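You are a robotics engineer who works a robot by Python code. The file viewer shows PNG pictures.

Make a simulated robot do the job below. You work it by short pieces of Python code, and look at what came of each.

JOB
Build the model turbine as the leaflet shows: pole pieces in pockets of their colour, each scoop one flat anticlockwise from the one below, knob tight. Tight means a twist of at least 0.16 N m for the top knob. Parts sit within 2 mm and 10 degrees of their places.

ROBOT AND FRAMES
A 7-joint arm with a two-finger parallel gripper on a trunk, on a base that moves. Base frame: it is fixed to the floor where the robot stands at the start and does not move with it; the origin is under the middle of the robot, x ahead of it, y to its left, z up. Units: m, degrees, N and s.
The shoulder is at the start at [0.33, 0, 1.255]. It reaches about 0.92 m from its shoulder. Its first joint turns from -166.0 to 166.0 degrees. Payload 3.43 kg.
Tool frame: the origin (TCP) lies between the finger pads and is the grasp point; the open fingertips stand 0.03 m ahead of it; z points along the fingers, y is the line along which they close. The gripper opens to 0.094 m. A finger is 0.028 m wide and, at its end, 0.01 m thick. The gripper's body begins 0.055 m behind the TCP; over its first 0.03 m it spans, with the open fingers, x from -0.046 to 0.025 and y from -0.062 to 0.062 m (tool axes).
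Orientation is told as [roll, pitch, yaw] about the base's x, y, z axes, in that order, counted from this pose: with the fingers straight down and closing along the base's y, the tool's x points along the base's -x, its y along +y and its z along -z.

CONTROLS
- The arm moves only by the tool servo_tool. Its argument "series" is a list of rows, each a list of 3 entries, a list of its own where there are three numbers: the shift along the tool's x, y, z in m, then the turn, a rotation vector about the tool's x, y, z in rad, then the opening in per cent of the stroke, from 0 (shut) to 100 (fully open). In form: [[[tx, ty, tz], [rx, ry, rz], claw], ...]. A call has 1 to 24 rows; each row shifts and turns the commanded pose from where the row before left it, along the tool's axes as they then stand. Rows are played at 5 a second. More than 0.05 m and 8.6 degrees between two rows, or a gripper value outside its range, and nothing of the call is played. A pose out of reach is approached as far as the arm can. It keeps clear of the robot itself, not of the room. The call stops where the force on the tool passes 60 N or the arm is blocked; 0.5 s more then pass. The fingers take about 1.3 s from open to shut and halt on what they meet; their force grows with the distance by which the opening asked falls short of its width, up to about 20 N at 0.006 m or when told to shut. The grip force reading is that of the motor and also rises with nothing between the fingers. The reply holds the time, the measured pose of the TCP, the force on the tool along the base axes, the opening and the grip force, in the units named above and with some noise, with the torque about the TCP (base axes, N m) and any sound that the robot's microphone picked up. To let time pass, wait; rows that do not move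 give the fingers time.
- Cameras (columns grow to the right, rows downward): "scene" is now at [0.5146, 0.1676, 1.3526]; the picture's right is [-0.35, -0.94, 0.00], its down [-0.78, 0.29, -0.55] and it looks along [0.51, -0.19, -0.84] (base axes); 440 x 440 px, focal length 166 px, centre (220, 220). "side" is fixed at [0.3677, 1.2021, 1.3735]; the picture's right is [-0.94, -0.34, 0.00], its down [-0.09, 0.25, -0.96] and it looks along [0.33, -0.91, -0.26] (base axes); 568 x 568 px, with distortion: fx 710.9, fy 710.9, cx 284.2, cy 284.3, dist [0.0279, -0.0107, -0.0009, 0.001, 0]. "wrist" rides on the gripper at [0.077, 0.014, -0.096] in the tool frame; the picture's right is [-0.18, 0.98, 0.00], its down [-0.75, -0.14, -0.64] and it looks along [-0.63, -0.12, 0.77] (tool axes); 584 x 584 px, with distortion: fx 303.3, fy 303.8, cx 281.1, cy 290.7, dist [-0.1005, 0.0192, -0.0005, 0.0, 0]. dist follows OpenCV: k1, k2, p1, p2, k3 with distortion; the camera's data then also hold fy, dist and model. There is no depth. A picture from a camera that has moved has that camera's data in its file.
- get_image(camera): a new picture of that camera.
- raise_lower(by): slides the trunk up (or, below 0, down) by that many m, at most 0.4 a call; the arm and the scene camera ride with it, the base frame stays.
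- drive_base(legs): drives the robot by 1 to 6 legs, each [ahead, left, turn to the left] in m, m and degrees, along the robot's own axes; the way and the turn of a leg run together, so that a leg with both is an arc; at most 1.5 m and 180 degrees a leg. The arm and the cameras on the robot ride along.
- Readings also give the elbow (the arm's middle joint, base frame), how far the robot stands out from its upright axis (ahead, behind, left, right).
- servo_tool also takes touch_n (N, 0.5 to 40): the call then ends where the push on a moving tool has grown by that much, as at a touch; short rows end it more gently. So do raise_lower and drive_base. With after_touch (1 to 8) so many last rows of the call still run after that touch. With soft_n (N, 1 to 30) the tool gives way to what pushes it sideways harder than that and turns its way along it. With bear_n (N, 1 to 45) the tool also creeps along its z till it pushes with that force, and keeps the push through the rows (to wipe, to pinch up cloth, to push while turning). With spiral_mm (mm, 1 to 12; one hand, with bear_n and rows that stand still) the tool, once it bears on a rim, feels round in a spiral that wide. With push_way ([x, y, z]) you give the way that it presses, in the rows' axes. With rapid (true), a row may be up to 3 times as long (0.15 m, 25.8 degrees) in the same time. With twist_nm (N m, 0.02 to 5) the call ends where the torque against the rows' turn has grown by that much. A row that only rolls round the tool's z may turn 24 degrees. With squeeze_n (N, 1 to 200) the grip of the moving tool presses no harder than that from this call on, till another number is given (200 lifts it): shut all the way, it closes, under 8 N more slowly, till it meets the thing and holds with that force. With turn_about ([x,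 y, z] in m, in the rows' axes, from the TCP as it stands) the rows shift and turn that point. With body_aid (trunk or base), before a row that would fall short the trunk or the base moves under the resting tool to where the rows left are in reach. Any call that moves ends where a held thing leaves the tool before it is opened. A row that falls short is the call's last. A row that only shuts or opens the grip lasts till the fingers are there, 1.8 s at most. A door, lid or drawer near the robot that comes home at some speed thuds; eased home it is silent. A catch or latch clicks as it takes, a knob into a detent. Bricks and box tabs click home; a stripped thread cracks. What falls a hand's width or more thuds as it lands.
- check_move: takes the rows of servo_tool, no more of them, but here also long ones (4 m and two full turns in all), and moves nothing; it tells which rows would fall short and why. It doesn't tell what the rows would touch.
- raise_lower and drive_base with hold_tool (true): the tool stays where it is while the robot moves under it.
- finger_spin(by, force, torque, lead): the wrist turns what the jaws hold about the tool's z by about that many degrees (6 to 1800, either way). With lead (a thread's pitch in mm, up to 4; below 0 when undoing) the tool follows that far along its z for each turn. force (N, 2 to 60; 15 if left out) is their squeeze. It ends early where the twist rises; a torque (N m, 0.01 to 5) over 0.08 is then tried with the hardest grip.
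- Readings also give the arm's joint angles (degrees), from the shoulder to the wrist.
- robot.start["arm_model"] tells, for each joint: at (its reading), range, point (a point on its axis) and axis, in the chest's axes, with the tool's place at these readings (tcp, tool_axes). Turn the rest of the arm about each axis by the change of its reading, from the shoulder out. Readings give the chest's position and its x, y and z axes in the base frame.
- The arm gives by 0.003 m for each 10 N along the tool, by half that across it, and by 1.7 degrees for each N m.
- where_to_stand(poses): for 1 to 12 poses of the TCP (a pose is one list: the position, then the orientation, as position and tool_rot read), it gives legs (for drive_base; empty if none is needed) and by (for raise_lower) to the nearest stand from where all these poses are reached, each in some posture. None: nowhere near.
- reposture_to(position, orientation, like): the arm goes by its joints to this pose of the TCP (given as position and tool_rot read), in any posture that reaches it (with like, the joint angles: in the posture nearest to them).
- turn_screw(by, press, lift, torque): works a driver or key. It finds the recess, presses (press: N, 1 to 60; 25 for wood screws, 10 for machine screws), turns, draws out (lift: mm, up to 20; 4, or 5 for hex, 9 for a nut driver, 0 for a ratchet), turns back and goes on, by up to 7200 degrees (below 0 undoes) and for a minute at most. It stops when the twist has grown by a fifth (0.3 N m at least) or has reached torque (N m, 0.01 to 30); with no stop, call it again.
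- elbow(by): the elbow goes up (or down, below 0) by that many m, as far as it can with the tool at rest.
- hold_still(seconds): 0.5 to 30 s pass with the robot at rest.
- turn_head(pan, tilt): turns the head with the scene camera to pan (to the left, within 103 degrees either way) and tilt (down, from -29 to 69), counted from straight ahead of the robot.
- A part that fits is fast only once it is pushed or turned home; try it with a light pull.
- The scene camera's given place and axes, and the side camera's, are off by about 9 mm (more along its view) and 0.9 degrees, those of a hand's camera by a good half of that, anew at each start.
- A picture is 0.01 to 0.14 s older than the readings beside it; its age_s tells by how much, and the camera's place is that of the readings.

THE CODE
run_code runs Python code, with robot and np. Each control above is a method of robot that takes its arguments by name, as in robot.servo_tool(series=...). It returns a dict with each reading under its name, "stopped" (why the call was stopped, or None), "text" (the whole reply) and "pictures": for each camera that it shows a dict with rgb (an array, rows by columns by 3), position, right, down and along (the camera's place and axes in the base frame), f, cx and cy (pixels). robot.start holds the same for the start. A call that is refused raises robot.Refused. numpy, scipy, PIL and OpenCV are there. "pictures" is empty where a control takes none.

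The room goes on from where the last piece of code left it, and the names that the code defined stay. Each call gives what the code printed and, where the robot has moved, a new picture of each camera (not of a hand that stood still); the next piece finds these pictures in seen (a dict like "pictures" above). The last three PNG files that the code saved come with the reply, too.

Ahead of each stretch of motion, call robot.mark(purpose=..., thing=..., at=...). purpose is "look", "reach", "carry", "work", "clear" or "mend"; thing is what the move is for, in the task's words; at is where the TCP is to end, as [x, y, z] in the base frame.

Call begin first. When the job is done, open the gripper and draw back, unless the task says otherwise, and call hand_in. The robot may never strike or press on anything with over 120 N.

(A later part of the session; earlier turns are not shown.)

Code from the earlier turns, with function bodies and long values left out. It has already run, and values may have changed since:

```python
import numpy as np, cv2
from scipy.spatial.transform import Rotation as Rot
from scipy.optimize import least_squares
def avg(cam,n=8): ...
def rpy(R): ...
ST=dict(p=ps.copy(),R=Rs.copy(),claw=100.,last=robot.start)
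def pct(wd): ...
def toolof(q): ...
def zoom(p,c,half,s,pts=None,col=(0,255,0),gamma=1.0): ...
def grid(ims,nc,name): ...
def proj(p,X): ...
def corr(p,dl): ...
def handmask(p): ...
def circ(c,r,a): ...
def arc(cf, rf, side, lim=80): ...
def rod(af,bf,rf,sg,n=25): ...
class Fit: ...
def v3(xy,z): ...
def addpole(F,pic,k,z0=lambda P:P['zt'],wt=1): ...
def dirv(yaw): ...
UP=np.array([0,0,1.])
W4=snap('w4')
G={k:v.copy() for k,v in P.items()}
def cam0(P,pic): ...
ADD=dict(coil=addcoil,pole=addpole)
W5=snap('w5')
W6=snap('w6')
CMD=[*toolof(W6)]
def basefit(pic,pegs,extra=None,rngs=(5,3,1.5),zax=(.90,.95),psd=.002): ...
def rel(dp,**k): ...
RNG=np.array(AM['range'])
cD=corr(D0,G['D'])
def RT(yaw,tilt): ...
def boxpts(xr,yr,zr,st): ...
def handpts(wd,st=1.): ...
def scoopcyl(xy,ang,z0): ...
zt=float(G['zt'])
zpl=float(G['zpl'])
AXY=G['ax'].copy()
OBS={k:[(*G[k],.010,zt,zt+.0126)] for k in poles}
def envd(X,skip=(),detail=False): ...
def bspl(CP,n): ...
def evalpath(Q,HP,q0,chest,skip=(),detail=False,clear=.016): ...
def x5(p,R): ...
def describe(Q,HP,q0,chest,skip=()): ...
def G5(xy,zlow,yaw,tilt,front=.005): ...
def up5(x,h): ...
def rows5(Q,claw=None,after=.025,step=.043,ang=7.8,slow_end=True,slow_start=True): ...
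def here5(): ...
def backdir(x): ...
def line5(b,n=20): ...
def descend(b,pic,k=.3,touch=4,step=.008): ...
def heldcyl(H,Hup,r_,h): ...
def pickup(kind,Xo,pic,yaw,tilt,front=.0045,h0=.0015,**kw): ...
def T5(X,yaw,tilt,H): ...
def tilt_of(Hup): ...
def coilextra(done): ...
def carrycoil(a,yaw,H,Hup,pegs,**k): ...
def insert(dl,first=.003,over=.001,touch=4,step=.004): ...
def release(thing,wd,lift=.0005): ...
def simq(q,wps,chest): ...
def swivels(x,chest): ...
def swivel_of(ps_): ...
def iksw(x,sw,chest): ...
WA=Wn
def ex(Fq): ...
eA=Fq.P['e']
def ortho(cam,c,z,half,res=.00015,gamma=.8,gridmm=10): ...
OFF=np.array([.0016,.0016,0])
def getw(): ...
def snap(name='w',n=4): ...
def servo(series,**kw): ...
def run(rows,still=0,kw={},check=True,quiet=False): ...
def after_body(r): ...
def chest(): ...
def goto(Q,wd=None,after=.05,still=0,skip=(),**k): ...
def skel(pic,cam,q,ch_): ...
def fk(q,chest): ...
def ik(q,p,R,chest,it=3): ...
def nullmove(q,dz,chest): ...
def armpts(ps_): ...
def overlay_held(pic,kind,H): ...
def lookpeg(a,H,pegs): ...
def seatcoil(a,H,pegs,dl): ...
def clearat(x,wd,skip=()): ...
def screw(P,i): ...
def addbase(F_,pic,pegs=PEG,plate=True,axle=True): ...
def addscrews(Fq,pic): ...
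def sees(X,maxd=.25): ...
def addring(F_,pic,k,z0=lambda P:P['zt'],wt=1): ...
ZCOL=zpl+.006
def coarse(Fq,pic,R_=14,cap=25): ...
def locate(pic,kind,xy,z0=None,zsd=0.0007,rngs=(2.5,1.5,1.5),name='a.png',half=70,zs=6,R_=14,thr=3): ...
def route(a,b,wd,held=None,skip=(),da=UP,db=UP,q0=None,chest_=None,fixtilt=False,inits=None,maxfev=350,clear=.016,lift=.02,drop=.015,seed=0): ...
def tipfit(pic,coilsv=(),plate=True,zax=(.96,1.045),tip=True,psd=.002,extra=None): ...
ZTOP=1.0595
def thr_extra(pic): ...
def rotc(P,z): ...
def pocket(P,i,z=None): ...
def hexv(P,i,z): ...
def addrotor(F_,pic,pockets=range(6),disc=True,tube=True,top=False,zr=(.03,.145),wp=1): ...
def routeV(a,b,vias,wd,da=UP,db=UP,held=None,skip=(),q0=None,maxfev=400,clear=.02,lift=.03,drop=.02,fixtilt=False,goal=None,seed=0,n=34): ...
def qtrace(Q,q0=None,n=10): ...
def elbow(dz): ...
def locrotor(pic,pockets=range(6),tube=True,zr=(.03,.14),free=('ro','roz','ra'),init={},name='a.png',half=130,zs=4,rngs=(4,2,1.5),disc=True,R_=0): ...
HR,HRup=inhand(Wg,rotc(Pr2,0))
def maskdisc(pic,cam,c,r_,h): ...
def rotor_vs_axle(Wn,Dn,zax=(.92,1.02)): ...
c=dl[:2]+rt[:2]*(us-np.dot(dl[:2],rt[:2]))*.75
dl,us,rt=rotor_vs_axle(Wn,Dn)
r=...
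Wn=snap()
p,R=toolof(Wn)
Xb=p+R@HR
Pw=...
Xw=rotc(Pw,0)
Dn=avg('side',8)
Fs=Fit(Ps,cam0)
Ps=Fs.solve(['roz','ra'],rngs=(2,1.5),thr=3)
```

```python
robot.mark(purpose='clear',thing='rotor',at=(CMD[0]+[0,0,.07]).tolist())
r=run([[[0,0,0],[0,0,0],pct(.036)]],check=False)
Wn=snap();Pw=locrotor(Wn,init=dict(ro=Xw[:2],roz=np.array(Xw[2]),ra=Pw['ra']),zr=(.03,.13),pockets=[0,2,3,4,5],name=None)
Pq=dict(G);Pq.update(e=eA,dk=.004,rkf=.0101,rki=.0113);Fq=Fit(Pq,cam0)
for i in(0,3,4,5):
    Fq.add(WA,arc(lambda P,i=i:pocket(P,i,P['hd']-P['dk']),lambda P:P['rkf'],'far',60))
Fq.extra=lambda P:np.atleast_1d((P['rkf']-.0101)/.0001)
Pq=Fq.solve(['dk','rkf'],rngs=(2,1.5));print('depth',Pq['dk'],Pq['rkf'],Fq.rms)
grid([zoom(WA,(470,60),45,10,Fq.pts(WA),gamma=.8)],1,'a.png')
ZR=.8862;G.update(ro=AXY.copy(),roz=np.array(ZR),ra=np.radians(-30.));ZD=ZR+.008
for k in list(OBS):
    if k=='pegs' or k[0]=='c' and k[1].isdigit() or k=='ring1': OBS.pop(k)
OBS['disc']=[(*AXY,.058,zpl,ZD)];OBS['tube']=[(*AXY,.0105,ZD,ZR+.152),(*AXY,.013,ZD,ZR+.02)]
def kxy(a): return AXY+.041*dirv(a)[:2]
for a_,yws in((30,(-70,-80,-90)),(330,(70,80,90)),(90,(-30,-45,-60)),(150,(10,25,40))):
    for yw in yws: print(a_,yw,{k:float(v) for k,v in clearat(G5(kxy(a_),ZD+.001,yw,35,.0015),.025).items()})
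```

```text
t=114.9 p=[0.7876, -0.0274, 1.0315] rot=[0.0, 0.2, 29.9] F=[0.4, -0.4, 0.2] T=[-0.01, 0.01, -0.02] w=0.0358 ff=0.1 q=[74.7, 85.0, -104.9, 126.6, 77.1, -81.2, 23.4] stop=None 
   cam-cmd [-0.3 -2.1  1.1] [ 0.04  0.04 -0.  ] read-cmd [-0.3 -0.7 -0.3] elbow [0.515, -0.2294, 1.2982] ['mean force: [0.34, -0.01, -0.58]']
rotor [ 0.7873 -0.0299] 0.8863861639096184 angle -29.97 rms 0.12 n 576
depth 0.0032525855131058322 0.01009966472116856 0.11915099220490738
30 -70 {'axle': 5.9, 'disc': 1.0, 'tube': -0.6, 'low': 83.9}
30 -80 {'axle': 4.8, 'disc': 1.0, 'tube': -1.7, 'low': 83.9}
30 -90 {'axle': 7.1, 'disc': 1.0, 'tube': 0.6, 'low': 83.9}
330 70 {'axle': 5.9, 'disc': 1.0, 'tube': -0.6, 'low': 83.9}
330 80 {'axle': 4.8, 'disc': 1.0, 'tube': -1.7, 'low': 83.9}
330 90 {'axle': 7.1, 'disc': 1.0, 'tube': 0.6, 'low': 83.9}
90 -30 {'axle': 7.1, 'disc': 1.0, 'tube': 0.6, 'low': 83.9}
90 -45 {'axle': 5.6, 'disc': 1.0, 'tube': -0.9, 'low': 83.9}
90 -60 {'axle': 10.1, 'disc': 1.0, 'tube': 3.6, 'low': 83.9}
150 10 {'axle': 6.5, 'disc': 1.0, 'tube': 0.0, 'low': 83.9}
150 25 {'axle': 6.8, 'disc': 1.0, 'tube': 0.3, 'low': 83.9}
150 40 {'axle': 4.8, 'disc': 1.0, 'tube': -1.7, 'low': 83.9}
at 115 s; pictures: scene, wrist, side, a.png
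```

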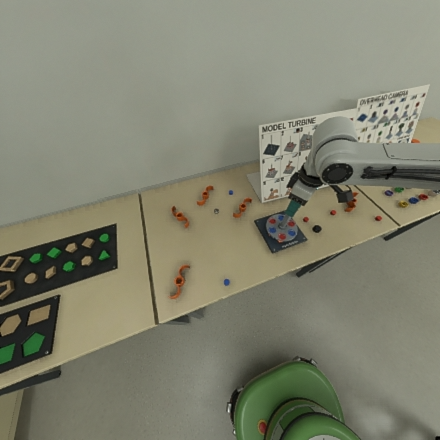

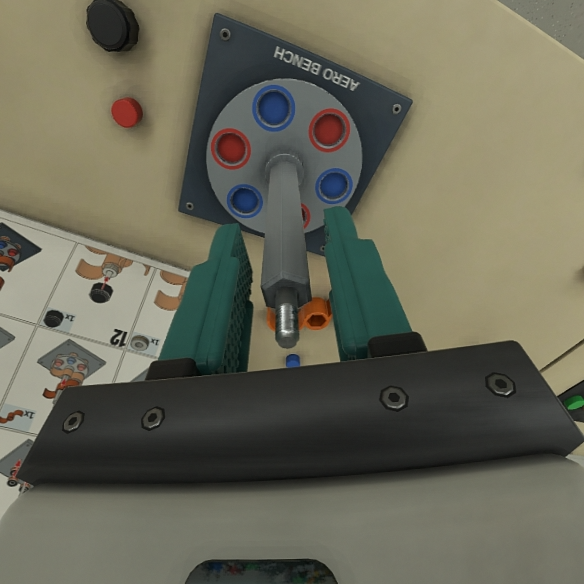

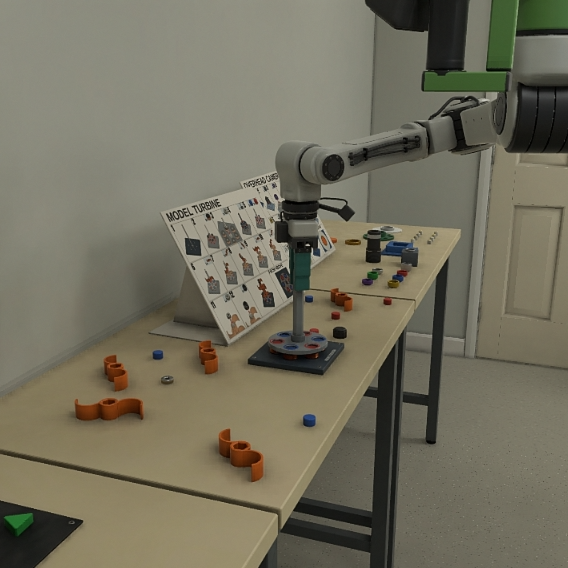

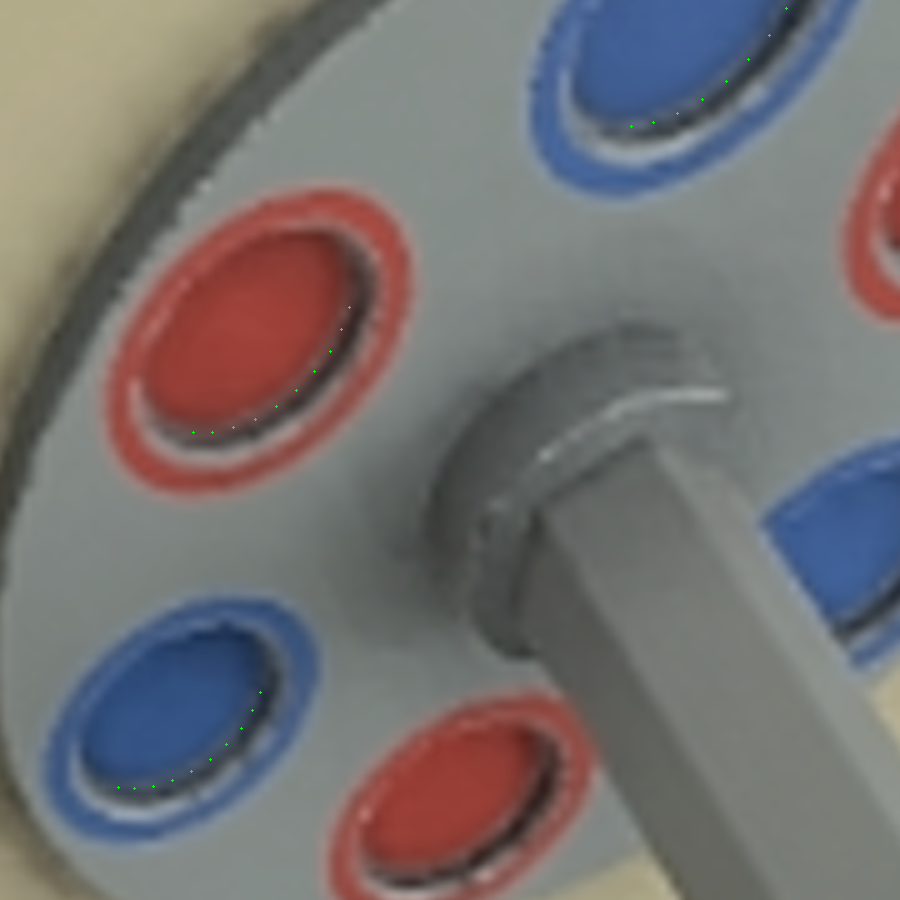

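```python
def evalpath(Q,HP,q0,chest,skip=(),detail=False,clear=.016):
    q=np.array(q0,float);pen=0;out=[]
    ds=np.minimum(np.linalg.norm(Q[:,:3]-Q[0,:3],axis=1),np.linalg.norm(Q[:,:3]-Q[-1,:3],axis=1))
    for x,dd in zip(Q,ds):
        R=RT(x[3],x[4]);q,e,ps_=ik(q,x[:3],R,chest);X=np.c_[HP[:,:3]@R.T+x[:3],HP[:,3]]
        lim=np.minimum(q-RNG[:,0],RNG[:,1]-q)
        if detail: out.append((envd(X,skip,True),envd(armpts(ps_),skip,True),lim.min(),lim.argmin()+1,e,ps_[3].copy(),q.copy()));continue
        pen+=(max(0,min(clear,.001+.3*dd)-envd(X,skip))/.004)**2+(max(0,.03-envd(armpts(ps_),skip))/.01)**2+((np.maximum(0,6-lim)/5)**2).sum()+(max(0,e-.001)/.003)**2+(max(0,q[5]+12)/10)**2
    return out if detail else pen/len(Q)
for tl,fr in((35,.004),(37,.0035),(39,.003)): print(tl,fr,[{k:float(v) for k,v in clearat(G5(kxy(30),ZD+.001,yw,tl,fr),.023).items()} for yw in(-88,-92)])
SEQ=[('blueC',40,330,90,37),('redA',90,270,90,33),('redB',60,150,-20,33),('redC',40,30,-90,36),('blueB',-50,90,-75,33),('blueA',15,210,25,33)]
OB0={k:list(v) for k,v in OBS.items()};x=here5();q=ST['last']['joint angles'];da=UP;first=True
for nm,yp,a_,yk,tl in SEQ:
    print('==',nm,a_,'swivel',swivel_of(fk(q,chest())[2]).round());b=G5(G[nm],zt+.0045,yp,tl,.0035)
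    Q,q=route(x,up5(b,.02),.032,q0=q,da=da,maxfev=120,lift=.09 if first else .02);first=False;OBS.pop(nm)
    h=G5(kxy(a_),ZD+.0045+.005,yk,tl,.0035);Q,q=route(b,h,.02,q0=q,fixtilt=True,maxfev=150);x=up5(h,-.008);da=backdir(x);OBS['k%d'%a_]=[(*kxy(a_),.01,ZD,ZD+.009)]
OBS.clear();OBS.update(OB0)
```

```text
35 0.004 [{'axle': 9.1, 'disc': 1.0, 'tube': 2.6, 'low': 83.9}, {'axle': 9.1, 'disc': 1.0, 'tube': 2.6, 'low': 83.9}]
37 0.0035 [{'axle': 9.6, 'disc': 1.0, 'tube': 2.9, 'low': 79.1}, {'axle': 9.1, 'disc': 1.0, 'tube': 2.6, 'low': 79.1}]
39 0.003 [{'axle': 10.1, 'disc': 1.0, 'tube': 3.2, 'low': 74.3}, {'axle': 9.1, 'disc': 1.0, 'tube': 2.6, 'low': 74.3}]
== blueC 330 swivel 3.0
cost 3.505 ctrl [[0.786, -0.028, 1.142, 30.0, -0.0], [0.83, -0.115, 1.142, 33.333, 12.333], [0.844, -0.27, 1.076, 37.747, 24.667], [0.872, -0.39, 0.952, 40.0, 37.0]]
 len 0.53 hand: all 3mm tube, mid 3mm tube, end 14mm blueC; arm 178mm leaflet; limit 11 (j4); ikerr 75.3; end q [ 56.  69. -58.  13.  94. -76. -94.] elbow [ 0.61 -0.16  1.22]
cost 26.032 ctrl [[0.872, -0.39, 0.93, 40.0, 37.0], [0.69, -0.165, 1.023, 43.064, 37.0], [0.817, -0.144, 0.942, 99.18, 37.0], [0.824, -0.058, 0.952, 90.0, 37.0]]
 len 0.43 hand: all 4mm table, mid 22mm tube, end 5mm tube; arm 85mm axle; limit -27 (j4); ikerr 108.3; end q [ 77.  49. -79.  93.  86. -94. -77.] elbow [ 0.48 -0.15  1.1 ]
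== redA 270 swivel -36.0
cost 0.144 ctrl [[0.824, -0.071, 0.946, 90.0, 37.0], [0.82, -0.119, 0.934, 89.632, 36.635], [0.804, -0.132, 0.928, 90.169, 32.752], [0.794, -0.161, 0.933, 90.0, 33.0]]
 len 0.12 hand: all -1mm tube, mid 13mm disc, end 13mm knob; arm 81mm axle; limit 19 (j6); ikerr 0.1; end q [ 80.  53. -78.  83.  85. -96. -90.] elbow [ 0.47 -0.17  1.12]
cost 0.113 ctrl [[0.794, -0.161, 0.918, 90.0, 33.0], [0.794, -0.124, 0.917, 90.47, 33.0], [0.791, -0.111, 0.934, 89.798, 33.0], [0.788, -0.076, 0.952, 90.0, 33.0]]
 len 0.11 hand: all 4mm table, mid 15mm disc, end 9mm disc; arm 92mm axle; limit 18 (j6); ikerr 0.0; end q [ 84.  48. -82. 100.  82. -96. -76.] elbow [ 0.45 -0.16  1.09]
== redB 150 swivel -37.0
cost 0.269 ctrl [[0.788, -0.087, 0.945, 90.0, 33.0], [0.785, -0.148, 0.938, 77.463, 33.05], [0.782, -0.224, 0.928, 71.788, 33.034], [0.779, -0.287, 0.933, 60.0, 33.0]]
 len 0.22 hand: all 1mm disc, mid 19mm k270, end 14mm redB; arm 87mm axle; limit 19 (j6); ikerr 0.1; end q [ 85.  54. -71.  70.  83. -88. -81.] elbow [ 0.44 -0.19  1.13]
cost 0.483 ctrl [[0.779, -0.287, 0.918, 60.0, 33.0], [0.782, -0.18, 0.925, 35.609, 33.0], [0.711, -0.085, 0.983, 14.371, 33.0], [0.745, -0.004, 0.961, -20.0, 33.0]]
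 len 0.32 hand: all 4mm table, mid 11mm tube, end 9mm disc; arm 53mm table; limit 3 (j3); ikerr 0.1; end q [ 140.   17. -144.  132.   -5.  -88.   27.] elbow [0.33 0.05 0.97]
== redC 30 swivel -75.0
cost 0.569 ctrl [[0.73, 0.002, 0.953, -20.0, 33.0], [0.712, -0.179, 0.96, 3.387, 33.738], [0.719, -0.285, 0.935, 19.638, 34.395], [0.689, -0.438, 0.933, 40.0, 36.0]]
 len 0.46 hand: all 1mm disc, mid 12mm k150, end 14mm redC; arm 55mm table; limit 3 (j3); ikerr 0.2; end q [ 80.  65. -64.  30.  92. -84. -98.] elbow [ 0.47 -0.21  1.2 ]
cost 2.232 ctrl [[0.689, -0.438, 0.918, 40.0, 36.0], [0.879, -0.346, 0.937, 31.472, 36.0], [0.955, -0.157, 1.095, -59.537, 36.0], [0.824, 0.003, 0.989, -90.0, 36.0]]
 len 0.65 hand: all -1mm axle, mid -1mm axle, end 4mm tube; arm 117mm axle; limit -74 (j4); ikerr 6.3; end q [-42.  66. -71. -69.  68. -50.  78.] elbow [0.61 0.38 1.2 ]
== blueB 90 swivel -176.0
cost 28.118 ctrl [[0.824, 0.017, 0.947, -90.0, 36.0], [1.024, 0.015, 0.903, -97.93, 39.0], [1.134, 0.055, 0.964, -70.661, 21.0], [1.033, 0.085, 0.95, -50.0, 33.0]]
 len 0.37 hand: all -1mm tube, mid 4mm k30, end 14mm blueB; arm 91mm axle; limit -70 (j4); ikerr 2.9; end q [  26.   78. -122.   76.   51.  -69.  120.] elbow [ 0.72 -0.01  1.24]
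cost 0.313 ctrl [[1.033, 0.085, 0.918, -50.0, 33.0], [0.899, 0.056, 0.959, -66.21, 33.0], [0.834, 0.045, 0.935, -73.08, 33.0], [0.786, 0.022, 0.952, -75.0, 33.0]]
 len 0.27 hand: all 4mm table, mid 15mm scD, end 9mm tube; arm 79mm axle; limit 13 (j7); ikerr 0.1; end q [  53.   80. -128.  124.   45.  -97.  159.] elbow [ 0.62 -0.15  1.25]
== blueA 210 swivel 9.0
cost 0.749 ctrl [[0.783, 0.033, 0.945, -75.0, 33.0], [0.791, 0.09, 1.0, -61.751, 21.0], [0.873, 0.116, 0.983, 27.0, 21.0], [0.669, 0.239, 0.962, 15.0, 33.0]]
 len 0.35 hand: all 1mm disc, mid 24mm k90, end 14mm blueA; arm 98mm axle; limit -3 (j3); ikerr 0.2; end q [  46.   69. -150.  139.   -4.  -82.  106.] elbow [ 0.63 -0.11  1.17]
cost 0.802 ctrl [[0.669, 0.239, 0.941, 15.0, 33.0], [0.863, 0.222, 0.97, 3.0, 33.0], [0.692, -0.054, 1.052, 3.0, 33.0], [0.745, -0.051, 0.982, 25.0, 33.0]]
 len 0.48 hand: all 4mm table, mid 13mm tube, end 9mm disc; arm 134mm table; limit -5 (j3); ikerr 0.3; end q [  84.   94. -146.  123.    6.  -20.   71.] elbow [ 0.44 -0.25  1.33]
at 115 s; pictures: none, as the robot has not moved
```

```python
def iksw(x,sw,ch_):
    R=RT(x[3],x[4])
    def f(q):
        p,RR,ps_,_=fk(q,ch_);return np.r_[(p-x[:3])*10,Rot.from_matrix(RR@R.T).as_rotvec(),np.radians(swivel_of(ps_)-sw)]
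    for q0 in([60,80,-90,100,70,-70,-x[3]],[30,60,-90,80,30,-70,60-x[3]]):
        so=least_squares(f,np.array(q0,float),x_scale=30,max_nfev=40);q=so.x
        if so.cost>1e-5 or q[3]<0: continue
        if q[5]>0: q[4]+=180;q[5]*=-1;q[6]+=180
        return (q+180)%360-180
def table(nm,x,ch_=None,sws=(-35,-15,5,25)):
    ch_=chest() if ch_ is None else ch_;L=[]
    for sw in sws:
        q=iksw(x,sw,ch_)
        if q is None: L.append('   -   ');continue
        lim=np.minimum(q-RNG[:,0],RNG[:,1]-q);L.append(f"j{lim.argmin()+1}:{lim.min():3.0f} q5,6={q[4]:.0f},{q[5]:.0f} c{envd(armpts(fk(q,ch_)[2]))*1e3:.0f}")
    print(nm,' | '.join(L))
for nm,yws in(('blueC',(-20,0,10)),('redC',(0,20,35)),('redB',(0,30)),('blueA',(-60,-20,50,80)),('blueB',(-50,-75))):
    for yw in yws: table(f'{nm} {yw}',G5(G[nm],zt+.0045,yw,35,.0035))
for a_,yws in((330,(90,)),(30,(-90,)),(90,(-75,-60)),(150,(-25,-5)),(210,(10,30,50))):
    for yw in yws: table(f'k{a_} {yw}',G5(kxy(a_),ZD+.003,yw,35,.0035))
```

```text
blueC -20 j4: 65 q5,6=48,-49 c157 | j3: 49 q5,6=55,-40 c151 | j3: 34 q5,6=61,-30 c145 | j3: 18 q5,6=65,-18 c139
blueC 0 j4: 56 q5,6=68,-52 c170 | j4: 57 q5,6=80,-44 c169 | j3: 44 q5,6=93,-36 c169 | j3: 31 q5,6=109,-28 c170
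blueC 10 j4: 46 q5,6=78,-57 c175 | j4: 47 q5,6=90,-50 c175 | j4: 46 q5,6=104,-44 c175 | j3: 39 q5,6=120,-40 c176
redC 0 j6: 53 q5,6=71,-62 c173 | j3: 54 q5,6=82,-50 c172 | j3: 41 q5,6=95,-39 c172 | j3: 28 q5,6=112,-29 c173
redC 20 j6: 43 q5,6=82,-72 c178 | j6: 51 q5,6=96,-64 c178 | j3: 49 q5,6=110,-56 c179 | j3: 36 q5,6=127,-50 c179
redC 35 j6: 34 q5,6=87,-81 c180 | j4: 35 q5,6=98,-77 c180 | j4: 34 q5,6=109,-73 c180 | j4: 31 q5,6=120,-71 c180
redB 0 j4: 48 q5,6=51,-58 c154 | j3: 40 q5,6=55,-45 c160 | j3: 27 q5,6=55,-30 c152 | j3: 12 q5,6=43,-14 c138
redB 30 j6: 45 q5,6=74,-70 c174 | j3: 51 q5,6=86,-57 c175 | j3: 39 q5,6=99,-44 c175 | j3: 27 q5,6=116,-33 c177
blueA -60 j6:-12 q5,6=24,-127 c130 | j6: -3 q5,6=41,-118 c79 | j7: -1 q5,6=52,-105 c118 | j3:  6 q5,6=60,-90 c167
blueA -20 j3:  6 q5,6=-4,-109 c123 | j3:  4 q5,6=8,-107 c138 | j3:  0 q5,6=19,-101 c100 | j3: -6 q5,6=26,-92 c157
blueA 50 j3: -0 q5,6=12,-61 c131 | j3: -1 q5,6=5,-53 c138 | j3: -4 q5,6=-6,-48 c129 | j3:-10 q5,6=-17,-46 c127
blueA 80 j4: 12 q5,6=45,-66 c139 | j3: 12 q5,6=42,-51 c164 | j3:  5 q5,6=32,-35 c154 | j3: -4 q5,6=4,-21 c135
blueB -50 j6: 33 q5,6=18,-82 c46 | j6: 37 q5,6=31,-78 c39 | j3: 30 q5,6=43,-72 c62 | j3: 16 q5,6=54,-63 c99
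blueB -75 j6: 27 q5,6=30,-88 c88 | j6: 30 q5,6=44,-85 c88 | j3: 33 q5,6=57,-80 c104 | j3: 19 q5,6=70,-73 c130
k330 90 j6: 23 q5,6=84,-92 c77 | j6: 37 q5,6=96,-78 c78 | j3: 41 q5,6=108,-65 c78 | j3: 29 q5,6=124,-53 c79
k30 -90 j6: -5 q5,6=22,-120 c70 | j6:  3 q5,6=39,-112 c59 | j7: 10 q5,6=52,-101 c66 | j7:  2 q5,6=62,-87 c84
k90 -75 j6: -3 q5,6=14,-118 c117 | j6:  4 q5,6=30,-111 c102 | j6: 14 q5,6=42,-101 c97 | j7:  3 q5,6=50,-87 c106
k90 -60 j6:  5 q5,6=7,-110 c134 | j6: 10 q5,6=20,-105 c119 | j3: 15 q5,6=31,-96 c111 | j3:  6 q5,6=38,-85 c112
k150 -25 j3: 14 q5,6=-1,-83 c137 | j3: 11 q5,6=2,-80 c159 | j3:  5 q5,6=4,-76 c160 | j3: -3 q5,6=4,-71 c166
k150 -5 j4: 14 q5,6=9,-71 c140 | j3: 11 q5,6=7,-64 c162 | j3:  6 q5,6=3,-58 c159 | j3: -3 q5,6=-4,-54 c160
k210 10 j4: 16 q5,6=29,-65 c145 | j4: 16 q5,6=25,-53 c175 | j3: 11 q5,6=16,-42 c165 | j3:  1 q5,6=-1,-33 c159
k210 30 j4: 19 q5,6=49,-67 c147 | j4: 19 q5,6=49,-52 c194 | j3: 17 q5,6=42,-35 c184 | j3:  5 q5,6=18,-19 c167
k210 50 j4: 25 q5,6=66,-75 c151 | j4: 24 q5,6=71,-58 c199 | j4: 24 q5,6=74,-40 c198 | j3: 14 q5,6=73,-22 c196
at 115 s; pictures: none, as the robot has not moved
```

```python
import io,contextlib
def quiet(f,*a,**k):
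    b=io.StringIO()
    with contextlib.redirect_stdout(b): o=f(*a,**k)
    return o,b.getvalue()
def simseq(SEQ,x,q,first=True,fev=100):
    OB0={k:list(v) for k,v in OBS.items()};da=UP if first else backdir(x)
    try:
        for nm,yp,a_,yk,tl,dz in SEQ:
            b=G5(G[nm],zt+.0045,yp,tl,.0035)
            (Q,q),t1=quiet(route,x,up5(b,.02),.032,q0=q,da=da,maxfev=fev,lift=.11 if first else .02);first=False;OBS.pop(nm);s1=swivel_of(fk(q,chest())[2])
            if dz: q=nullmove(q,dz,chest())
            s2=swivel_of(fk(q,chest())[2]);h=G5(kxy(a_),ZD+.0045+.005,yk,tl,.0035);(Q,q),t2=quiet(route,b,h,.02,q0=q,fixtilt=True,maxfev=fev+60);x=up5(h,-.008);da=backdir(x);OBS['k%d'%a_]=[(*kxy(a_),.01,ZD,ZD+.009)]
            print('==',nm,a_,'swivel %.0f %.0f -> %.0f'%(s1,s2,swivel_of(fk(q,chest())[2])))
            for t in(t1,t2): print('  ',t.split()[1],t.split('\n')[1])
    finally: OBS.clear();OBS.update(OB0)
    return x,q
simseq([('blueC',10,330,90,36,0),('redA',90,270,90,33,0),('redB',10,30,-90,35,.05),('blueB',-55,90,-65,33,0),('blueA',-20,210,20,30,-.06),('redC',15,150,-10,33,0)],here5(),ST['last']['joint angles']);
```

```text
== blueC 330 swivel -11 -11 -> -10
   0.649  len 0.53 hand: all 5mm tube, mid 10mm axle, end 14mm blueC; arm 192mm table; limit 18 (j4); ikerr 0.3; end q [ 77.  66. -87.  54.  92. -49. -42.] elbow [ 0.49 -0.2   1.19]
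   0.488  len 0.34 hand: all 4mm tube, mid 15mm disc, end 4mm tube; arm 84mm axle; limit 40 (j6); ikerr 0.1; end q [ 77.  66. -97.  94. 100. -75. -77.] elbow [ 0.49 -0.2   1.18]
== redA 270 swivel -6 -6 -> -9
   0.146  len 0.12 hand: all -1mm tube, mid 13mm disc, end 13mm knob; arm 79mm axle; limit 35 (j6); ikerr 0.1; end q [ 81.  67. -96.  83. 101. -80. -91.] elbow [ 0.47 -0.21  1.19]
   0.112  len 0.11 hand: all 4mm table, mid 15mm disc, end 9mm disc; arm 92mm axle; limit 36 (j6); ikerr 0.0; end q [  84.   67. -100.  100.   97.  -75.  -76.] elbow [ 0.45 -0.21  1.18]
== redB 30 swivel -19 -4 -> -113
   0.388  len 0.22 hand: all 1mm disc, mid 17mm knob, end 14mm redB; arm 87mm axle; limit 40 (j6); ikerr 0.1; end q [ 105.   59. -100.   98.   66.  -52.  -15.] elbow [ 0.34 -0.19  1.14]
   1.779  len 0.50 hand: all -10mm tube, mid -10mm tube, end 4mm tube; arm 45mm table; limit 7 (j3); ikerr 0.1; end q [ 135.  -24. -128.   92.  -54.  -98.   72.] elbow [0.52 0.22 1.01]
== blueB 90 swivel -124 -124 -> -97
   0.317  len 0.24 hand: all -1mm tube, mid 11mm k30, end 14mm blueB; arm 85mm table; limit 4 (j3); ikerr 0.1; end q [ 153.  -45. -143.   51.  -53.  -71.   58.] elbow [0.64 0.23 1.1 ]
   0.299  len 0.28 hand: all 4mm table, mid 14mm scD, end 7mm tube; arm 50mm table; limit 4 (j3); ikerr 0.1; end q [ 122.   -6. -128.  112.  -36. -101.   59.] elbow [0.44 0.15 0.97]
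== blueA 210 swivel -72 -90 -> -89
   0.601  len 0.36 hand: all 1mm disc, mid 15mm table, end 14mm blueA; arm 45mm table; limit -2 (j3); ikerr 0.2; end q [  86.   21. -149.  130.  -20. -107.   78.] elbow [0.4  0.01 0.98]
   6.946  len 0.54 hand: all 4mm table, mid 12mm disc, end 9mm tube; arm 46mm table; limit -41 (j3); ikerr 0.2; end q [ 146.    2. -121.  128.   23. -103.  -35.] elbow [0.4  0.09 0.97]
== redC 150 swivel -134 -134 -> -140
   18.206  len 0.51 hand: all -10mm tube, mid -6mm tube, end 14mm redC; arm 46mm table; limit -65 (j1); ikerr 0.3; end q [ 229.  -50. -141.   55.    4.  -98.  -91.] elbow [ 0.56 -0.13  1.12]
   12.865  len 0.92 hand: all 4mm table, mid 9mm disc, end 8mm tube; arm 55mm table; limit -66 (j1); ikerr 0.3; end q [114. -41. -74. 129. -17. -88. -47.] elbow [0.51 0.32 1.05]
at 115 s; pictures: none, as the robot has not moved
```

```python
q_=iksw(G5(G['redA'],zt+.0045,60,35,.0035),-8,chest())
for yp in(20,60):
  b=G5(G['redA'],zt+.0045,yp,35,.0035);print(yp,{k:float(v) for k,v in clearat(b,.036).items()})
  for sw in(-8,15):
    q0=iksw(b,sw,chest());h=G5(kxy(30),ZD+.0095,-90,35,.0035)
    vias=[[[.82,-.15,1.02,yp-15,35],[x2,-.08,1.13,y2,35],[x3,.05,z3,y3,35]] for x2 in(.84,.9) for y2 in(0,-25) for x3 in(.86,.91) for z3 in(1.05,1.12) for y3 in(-60,-85)]
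    (Q,qe),t=quiet(routeV,b,h,vias,.02,q0=q0,skip=('redA',),fixtilt=True,maxfev=200,db=[.15,.25,.95],drop=.03);print(' sw',sw,'->',swivel_of(fk(qe,chest())[2]).round(),t.split('\n')[-3],'\n',t.split('\n')[-2])
```

```text
20 {'redA': 8.0, 'knob': 19.8, 'low': 53.8}
 sw -8 -> -11.0 cost 0.910 vias [[0.815, -0.225, 1.087, 46.647, 35.0], [0.857, -0.133, 1.2, -13.418, 35.0], [0.926, -0.057, 1.173, -49.303, 35.0]] 
  len 0.64 hand: all 4mm tube, mid 12mm tube, end 4mm tube; arm 61mm axle; limit 3 (j6); ikerr 0.4; end q [  54.   65. -113.  111.   43. -111.  153.] elbow [ 0.6  -0.13  1.17]
 sw 15 -> -9.0 cost 0.740 vias [[0.845, -0.153, 1.026, 21.848, 35.0], [0.877, -0.15, 1.11, 14.565, 35.0], [0.903, -0.025, 1.119, -55.143, 35.0]] 
  len 0.49 hand: all 4mm tube, mid 11mm tube, end 4mm tube; arm 62mm axle; limit 4 (j6); ikerr 0.2; end q [  54.   67. -114.  111.   44. -110.  154.] elbow [ 0.6  -0.13  1.18]
60 {'redA': 8.0, 'knob': 4.1, 'low': 53.8}
 sw -8 -> -12.0 cost 0.998 vias [[0.927, -0.215, 1.144, 70.325, 35.0], [0.889, -0.07, 1.207, -33.561, 35.0], [0.914, -0.038, 1.154, -45.162, 35.0]] 
  len 0.66 hand: all 4mm tube, mid 12mm tube, end 4mm tube; arm 61mm axle; limit 2 (j6); ikerr 0.4; end q [  55.   64. -113.  110.   42. -112.  152.] elbow [ 0.6  -0.13  1.16]
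 sw 15 -> -10.0 cost 0.794 vias [[0.839, -0.172, 0.983, 57.533, 35.0], [0.904, -0.117, 1.108, -8.291, 35.0], [0.881, -0.007, 1.086, -56.491, 35.0]] 
  len 0.47 hand: all 4mm tube, mid 10mm tube, end 4mm tube; arm 61mm axle; limit 3 (j6); ikerr 0.1; end q [  54.   66. -113.  111.   43. -111.  153.] elbow [ 0.6  -0.13  1.17]
at 115 s; pictures: none, as the robot has not moved
```

```python
b=G5(G['redA'],zt+.0045,8,34,.0035);print({k:float(v) for k,v in clearat(b,.036).items()})
a=here5()
vias=[[[.74,-.10,z1,22,t1],[.76,-.155,.96,12,28]] for z1 in(1.0,1.04) for t1 in(8,16)]
Q,qe=routeV(a,up5(b,.018),vias,.036,da=-dirv(a[3]),lift=.055,maxfev=300);print(swivel_of(fk(qe,chest())[2]))
for dz in(.06,.12,.16):
    q0=nullmove(qe,dz,chest());h=G5(kxy(30),ZD+.0095,-90,34,.0035)
    vias=[[[.84,-.16,1.02,5,34],[x2,-.12,1.12,y2,34],[x3,.0,z3,y3,34]] for x2 in(.88,) for y2 in(0,-25) for x3 in(.87,.91) for z3 in(1.08,1.13) for y3 in(-55,-80)]
    (Q2,q2),t=quiet(routeV,b,h,vias,.02,q0=q0,skip=('redA',),fixtilt=True,maxfev=200,db=[.15,.25,.95],drop=.03);print(' dz',dz,swivel_of(fk(q0,chest())[2]).round(),'->',swivel_of(fk(q2,chest())[2]).round(),t.split('\n')[-3],'\n',t.split('\n')[-2])
```

```text
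{'redA': 8.0, 'low': 54.9}
[0.31 0.3  0.31 0.31]
cost 0.286 vias [[0.774, -0.098, 0.979, 17.831, 18.938], [0.772, -0.122, 0.955, 15.336, 21.657]]
 len 0.20 hand: all 7mm tube, mid 12mm tube, end 13mm redA; arm 113mm axle; limit 17 (j4); ikerr 0.1; end q [ 104.   61. -116.  115.   43.  -49.   17.] elbow [ 0.34 -0.2   1.15]
-13.86569024061753
 dz 0.06 2.0 -> -11.0 cost 0.743 vias [[0.83, -0.17, 1.023, 14.952, 34.0], [0.846, -0.151, 1.117, 3.423, 34.0], [0.912, -0.024, 1.153, -48.866, 34.0]] 
  len 0.53 hand: all 3mm tube, mid 11mm tube, end 3mm tube; arm 62mm axle; limit 4 (j6); ikerr 0.2; end q [  55.   65. -113.  111.   43. -110.  153.] elbow [ 0.6  -0.13  1.17]
 dz 0.12 18.0 -> -10.0 cost 0.603 vias [[0.829, -0.141, 1.002, 7.025, 34.0], [0.847, -0.112, 1.065, -11.26, 34.0], [0.871, 0.006, 1.071, -52.413, 34.0]] 
  len 0.39 hand: all 3mm tube, mid 12mm tube, end 3mm tube; arm 62mm axle; limit 4 (j6); ikerr 0.1; end q [  55.   66. -114.  111.   44. -109.  154.] elbow [ 0.6  -0.13  1.17]
 dz 0.16 29.0 -> 9.0 cost 0.584 vias [[0.786, -0.109, 1.023, -4.895, 34.0], [0.816, -0.1, 1.054, -15.07, 34.0], [0.871, 0.009, 1.068, -55.09, 34.0]] 
  len 0.38 hand: all 3mm tube, mid 12mm tube, end 3mm tube; arm 73mm axle; limit 4 (j3); ikerr 0.2; end q [  49.   79. -123.  112.   55.  -98.  163.] elbow [ 0.64 -0.14  1.25]
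at 115 s; pictures: none, as the robot has not moved
```

```python
def addpole(F_,pic,k,z0=lambda P:P['zt'],wt=1):
    F_.add(pic,arc(lambda P:v3(P[k],z0(P)+P['hp']-.0004),lambda P:P['rp'],'far',88),wt,k)
    F_.add(pic,arc(lambda P:v3(P[k],z0(P)+.0004),lambda P:P['rp'],'near',85),wt,k)
ADD['pole']=addpole;est=[]
for q,ck,pk in[(W5,'coilE2','redB'),(W6,'coilE2','redB'),(W4,'coilE2','redA')]+[(L[1],'coilD','blueB') for L in sees(v3(G['blueB'],zt),.12)[:2]]:
    Xc,_=quiet(locate,q,'coil',G[ck],name=None);X1,_=quiet(locate,q,'pole',G[pk]+Xc[:2]-G[ck],z0=Xc[2],name=None)
    Pq=dict(G);Pq['o']=X1[:2];Pq['oz']=np.array(Xc[2]);Fq=Fit(Pq,cam0);addpole(Fq,q,'o',z0=lambda P:P['oz']);Pq=Fq.solve(['o','rp','hp'],rngs=(3,1.5));print(pk,Pq['rp'],Pq['hp'],Fq.rms,Fq.n);est.append([Pq['rp'],Pq['hp']])
robot.mark(purpose='reach',thing='red pole piece',at=b[:3].tolist())
r=goto(Q);r=elbow(.14)
Wn=snap();Xo=locate(Wn,'pole',G['redA'])
```

```text
redB 0.0098377430874271 0.012669466601703767 0.1614510096080022 91
redB 0.009737354004048456 0.012850812283591936 0.19802271189381815 99
redA 0.009494220177869652 0.013256914329720534 0.11079014714554113 55
blueB 0.009828320787015487 0.012815155258401307 0.16909496761018783 123
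blueB 0.009828926000394506 0.01265565540994411 0.1901473777878483 104
t=117.1 p=[0.7868, -0.1537, 0.9143] rot=[-0.1, -33.7, 8.2] F=[-0.3, 0.0, -0.2] T=[0.02, 0.0, -0.01] w=0.0358 ff=0.0 q=[103.6, 61.2, -116.3, 114.7, 43.2, -48.7, 16.8] stop=None 
   cam-cmd [ 0.7 -2.1 -2.3] [-0.12  0.35  0.17] read-cmd [-0.4 -1.  -1.5] elbow [0.339, -0.1945, 1.1486] []
t=118.7 p=[0.7867, -0.1535, 0.9147] rot=[-0.1, -33.7, 8.2] F=[-0.5, 0.5, -0.5] T=[-0.02, -0.01, -0.04] w=0.0358 ff=0.0 q=[89.3, 85.7, -137.8, 111.5, 23.5, -22.7, 59.6] stop=None 
   cam-cmd [ 0.6 -1.9 -2. ] elbow [0.4124, -0.2504, 1.2821] []
pole at [ 0.7938 -0.1558  0.8589] shift mm [-0.4 -2.7 -1.7] rms 0.12 n 82
at 119 s; pictures: scene, wrist, side, a.png
```

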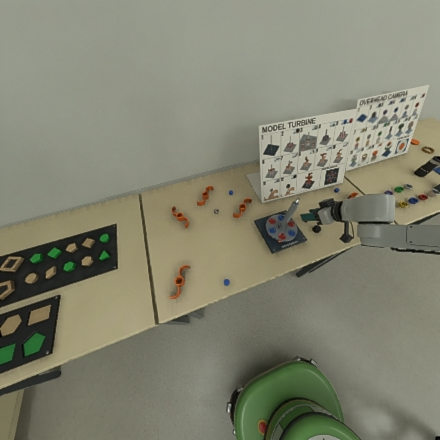

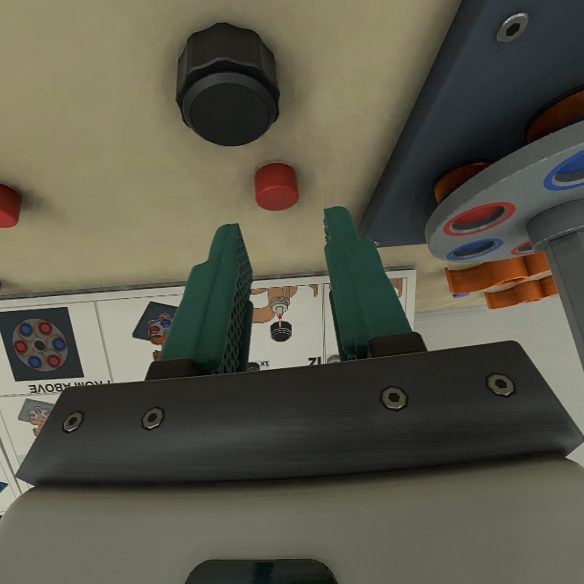

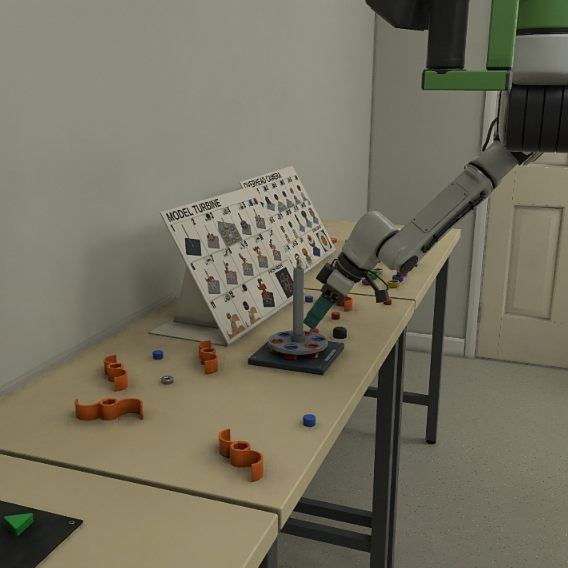

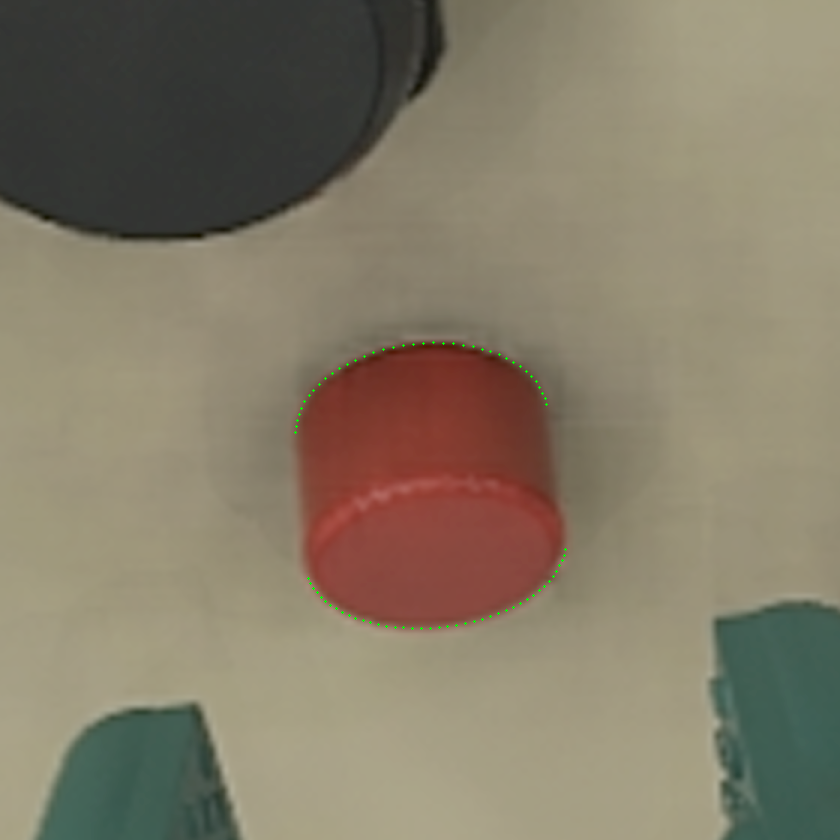

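```python
def arcf(cf,rf,ff,side,lim=85):
    base=arc(cf,lambda P:rf(P)-ff(P),side,lim)
    def mk(P,cam):
        f,T=base(P,cam)
        def g(P,cam):
            X=f(P,cam);n=np.cross(T,X-cam['position']);n/=np.linalg.norm(n,axis=1)[:,None];o=X-cf(P);n*=np.sign((n*o).sum(1))[:,None];return X+ff(P)*n
        return g,T
    return mk
def addpole(F_,pic,k,z0=lambda P:P['zt'],wt=1):
    F_.add(pic,arcf(lambda P:v3(P[k],z0(P)+P['hp']-P['fp']),lambda P:P['rp'],lambda P:P['fp'],'far',88),wt,k)
    F_.add(pic,arcf(lambda P:v3(P[k],z0(P)+P['fp']),lambda P:P['rp'],lambda P:P['fp'],'near',85),wt,k)
    for sg in(1,-1): F_.add(pic,rod(lambda P:v3(P[k],z0(P)+.002),lambda P:v3(P[k],z0(P)+.011),lambda P:P['rp'],sg,10),wt,k)
ADD['pole']=addpole;G.update(rp=np.array(.00995),hp=np.array(.013),fp=np.array(.001))
sets=[(W5,'coilE2','redB'),(W6,'coilE2','redB'),(W4,'coilE2','redA'),(W5,'coilE2','redA')]+[(L[1],'coilD','blueB') for L in sees(v3(G['blueB'],zt),.12)[:2]]
sets=[t for t in sets if not(t[0] is W5 and t[2]=='redA')]
Pq=dict(G);Fq=Fit(Pq,cam0)
for i,(q,ck,pk) in enumerate(sets):
    Xc,_=quiet(locate,q,'coil',G[ck],name=None);X1,_=quiet(locate,q,'pole',G[pk]+Xc[:2]-G[ck],z0=Xc[2],name=None)
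    Fq.P[f'o{i}']=X1[:2];addpole(Fq,q,f'o{i}',z0=lambda P,z=Xc[2]:z)
Pq=Fq.solve([f'o{i}' for i in range(len(sets))]+['rp','hp','fp'],rngs=(3,1.5,1.5));print(Pq['rp'],Pq['hp'],Pq['fp'],Fq.rms)
G.update({k:Pq[k] for k in('rp','hp','fp')})
Xo=locate(Wn,'pole',G['redA'])
fm,Fq=basefit(Wn,[],zax=(1.04,1.045));print('by plate',fm(v3(G['redA'],zt)))
```

```text
0.009958753865684636 0.01330709590159291 0.0015075513776428564 0.152396977222464
pole at [ 0.7951 -0.1557  0.8576] shift mm [ 0.8 -2.7 -3. ] rms 0.15 n 90
base fit e [ 0.4   3.77  0.06 -0.    0.   -1.35] rms 0.15 n 47
by plate [ 0.7931 -0.1518  0.8571]
at 119 s; pictures: a.png
```

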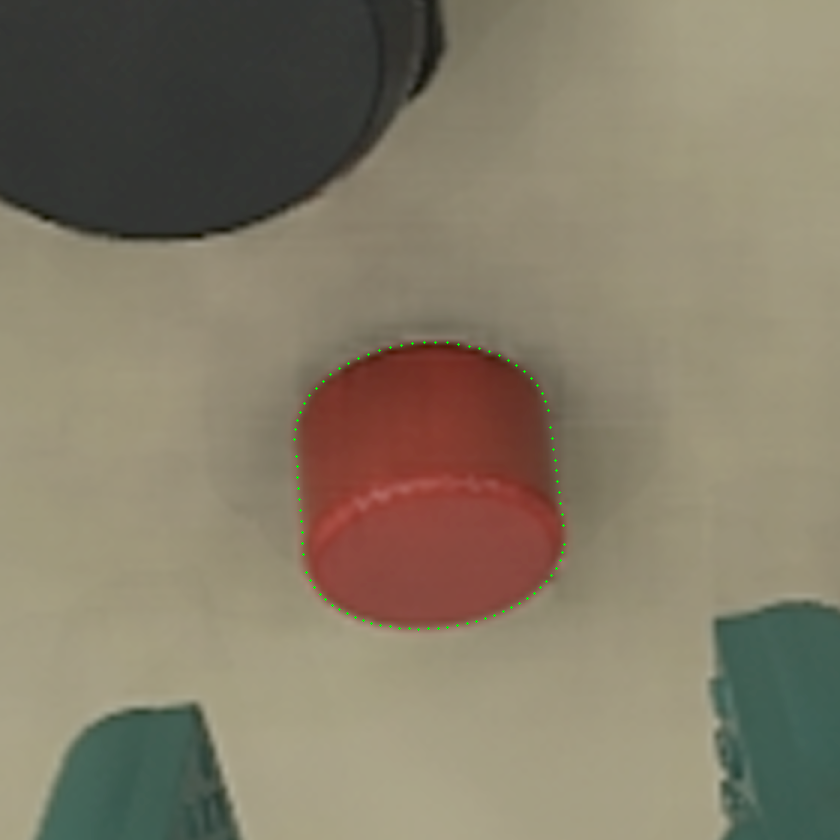

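```python
descend.__defaults__=(.9,4,.008)
H,Hup=pickup('pole',Xo,Wn,8,34,front=.0035,h0=.0047);OBS.pop('redA')
def hoverk(a_,yaw,H,Hup,gap=.005): return T5(v3(kxy(a_),ZD+gap),yaw,tilt_of(Hup),H)
h=hoverk(30,-90,H,Hup);tl=h[4]
vias=[[[x1,-.14,1.02,0,tl],[x2,-.11,1.08,y2,tl],[x3,.01,z3,y3,tl]] for x1 in(.8,.83) for x2 in(.83,.86) for y2 in(-12,) for x3 in(.875,) for z3 in(1.07,1.10) for y3 in(-55,-70)]
Q,qe=routeV(here5(),h,vias,.02,held=heldcyl(H,Hup,.01,.013),fixtilt=True,maxfev=500,db=[.25,.35,.9],drop=.03,clear=.022)
```

```text
t=119.9 p=[0.7866, -0.1537, 0.8958] rot=[-0.1, -33.7, 8.2] F=[0.5, 0.4, 0.7] T=[0.0, -0.02, 0.02] w=0.0358 ff=0.0 q=[89.2, 83.0, -138.3, 108.9, 22.7, -22.2, 58.4] stop=None 
   cam-cmd [ 0.2 -0.6 -2.4] [-0.11  0.41  0.22] read-cmd [-1.  -0.1 -1. ] elbow [0.4088, -0.2439, 1.2674] []
t=120.7 p=[0.7872, -0.1538, 0.8954] rot=[-0.5, -33.9, 8.4] F=[0.2, -0.7, 0.5] T=[0.0, 0.03, 0.0] w=0.0186 ff=19.6 q=[89.7, 82.6, -138.0, 109.0, 22.0, -22.5, 58.3] stop=None 
pole at [ 0.7947 -0.1544  0.8608] shift mm [-0.4  1.3  3.2] rms 0.15 n 83
in hand [ 0.0132 -0.0001  0.0357] front/height of low corner mm [3.9 4.2]
[0.61 0.62 0.63 0.63 0.62 0.62 0.64 0.64 0.61 0.62 0.63 0.63 0.62 0.62
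 0.64 0.64]
cost 0.580 vias [[0.833, -0.141, 1.012, -6.365, 34.186], [0.836, -0.122, 1.04, -24.093, 34.186], [0.865, 0.003, 1.074, -60.042, 34.186]]
 len 0.38 hand: all -1mm table, mid 14mm tube, end 4mm tube; arm 62mm axle; limit 5 (j6); ikerr 0.1; end q [  54.   67. -115.  111.   45. -109.  155.] elbow [ 0.6  -0.13  1.18]
at 121 s; pictures: scene, wrist, side, b.png
```

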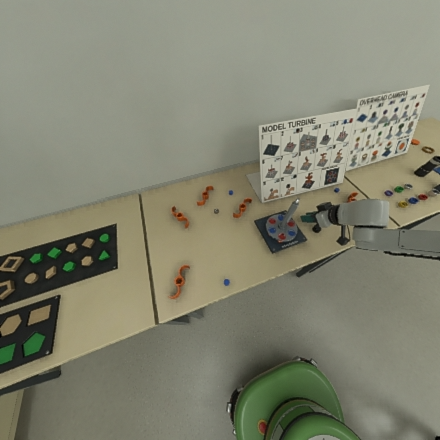

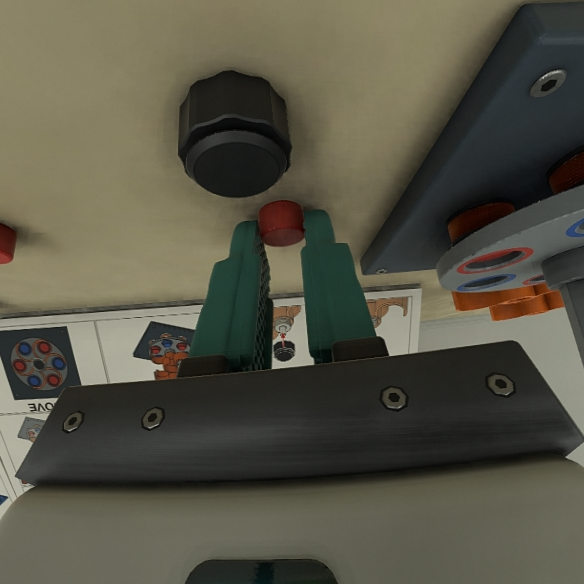

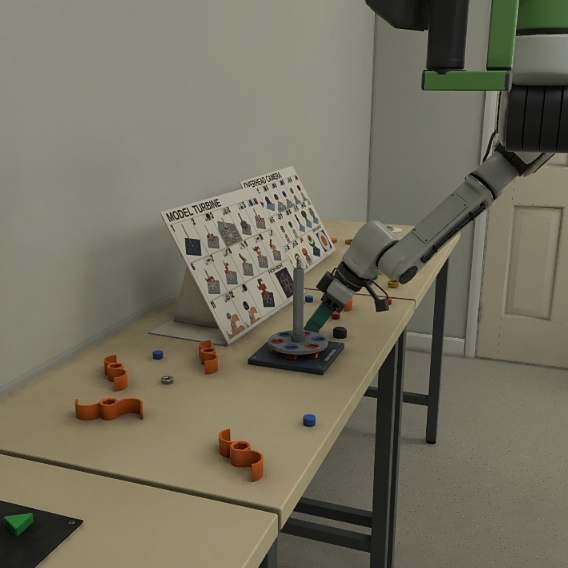

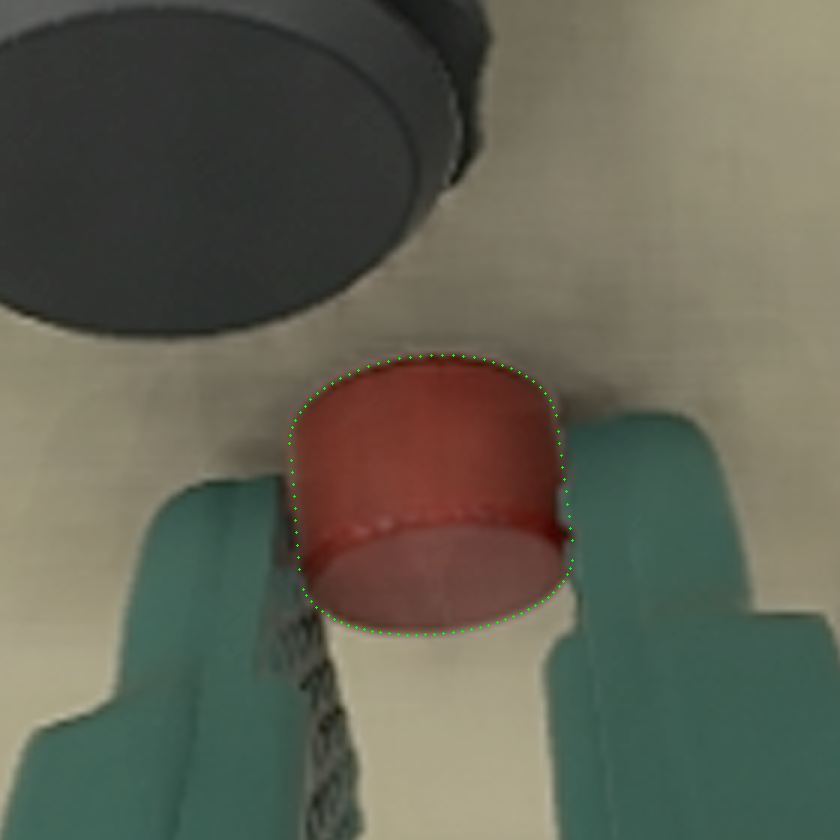

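```python
import inspect
print(np.round(Q[0],4),np.round(Q[-1],4),len(Q)); print(here5()); print(OBS.keys())
```

```text
[ 0.786  -0.1552  0.8968  8.     34.    ] [  0.8238   0.0028   0.9361 -90.      34.1859] 150
[ 0.786  -0.1552  0.8968  8.     34.    ]
dict_keys(['redB', 'redC', 'blueA', 'blueB', 'blueC', 'washA', 'knob', 'scA', 'scB', 'scC', 'scD', 'scE', 'axle', 'disc', 'tube'])
at 121 s; pictures: none, as the robot has not moved
```

```python
robot.mark(purpose='carry',thing='red pole piece',at=(Q[-1,:3]+OFF-[0,0,.008]).tolist())
r=goto(Q,still=1)
Wn=snap('w')
pts,Xh=overlay_held(Wn,'pole',H)
P=dict(G);P.update(ro=AXY.copy(),roz=np.array(ZR),ra=np.array(np.radians(-30.)))
Fq=Fit(P,cam0);addrotor(Fq,Wn)
print(Xh)
grid([zoom(Wn,(292,292),292,2,np.vstack([pts,Fq.pts(Wn)]),gamma=.8)],1,'a.png')
```

```text
t=124.5 p=[0.8247, 0.0044, 0.9359] rot=[-0.4, -34.4, -89.6] F=[0.0, -0.8, -0.3] T=[0.04, -0.02, -0.01] w=0.0186 ff=19.7 q=[52.7, 70.8, -116.9, 111.7, 48.5, -106.0, 157.5] stop=None 
   cam-cmd [-1.6 -1.1 -0.1] [-0.27  0.39 -0.01] read-cmd [-0.7 -0.  -0.2] elbow [0.616, -0.135, 1.1994] []
[ 0.8219 -0.0076  0.8991]
at 125 s; pictures: scene, wrist, side, a.png
```

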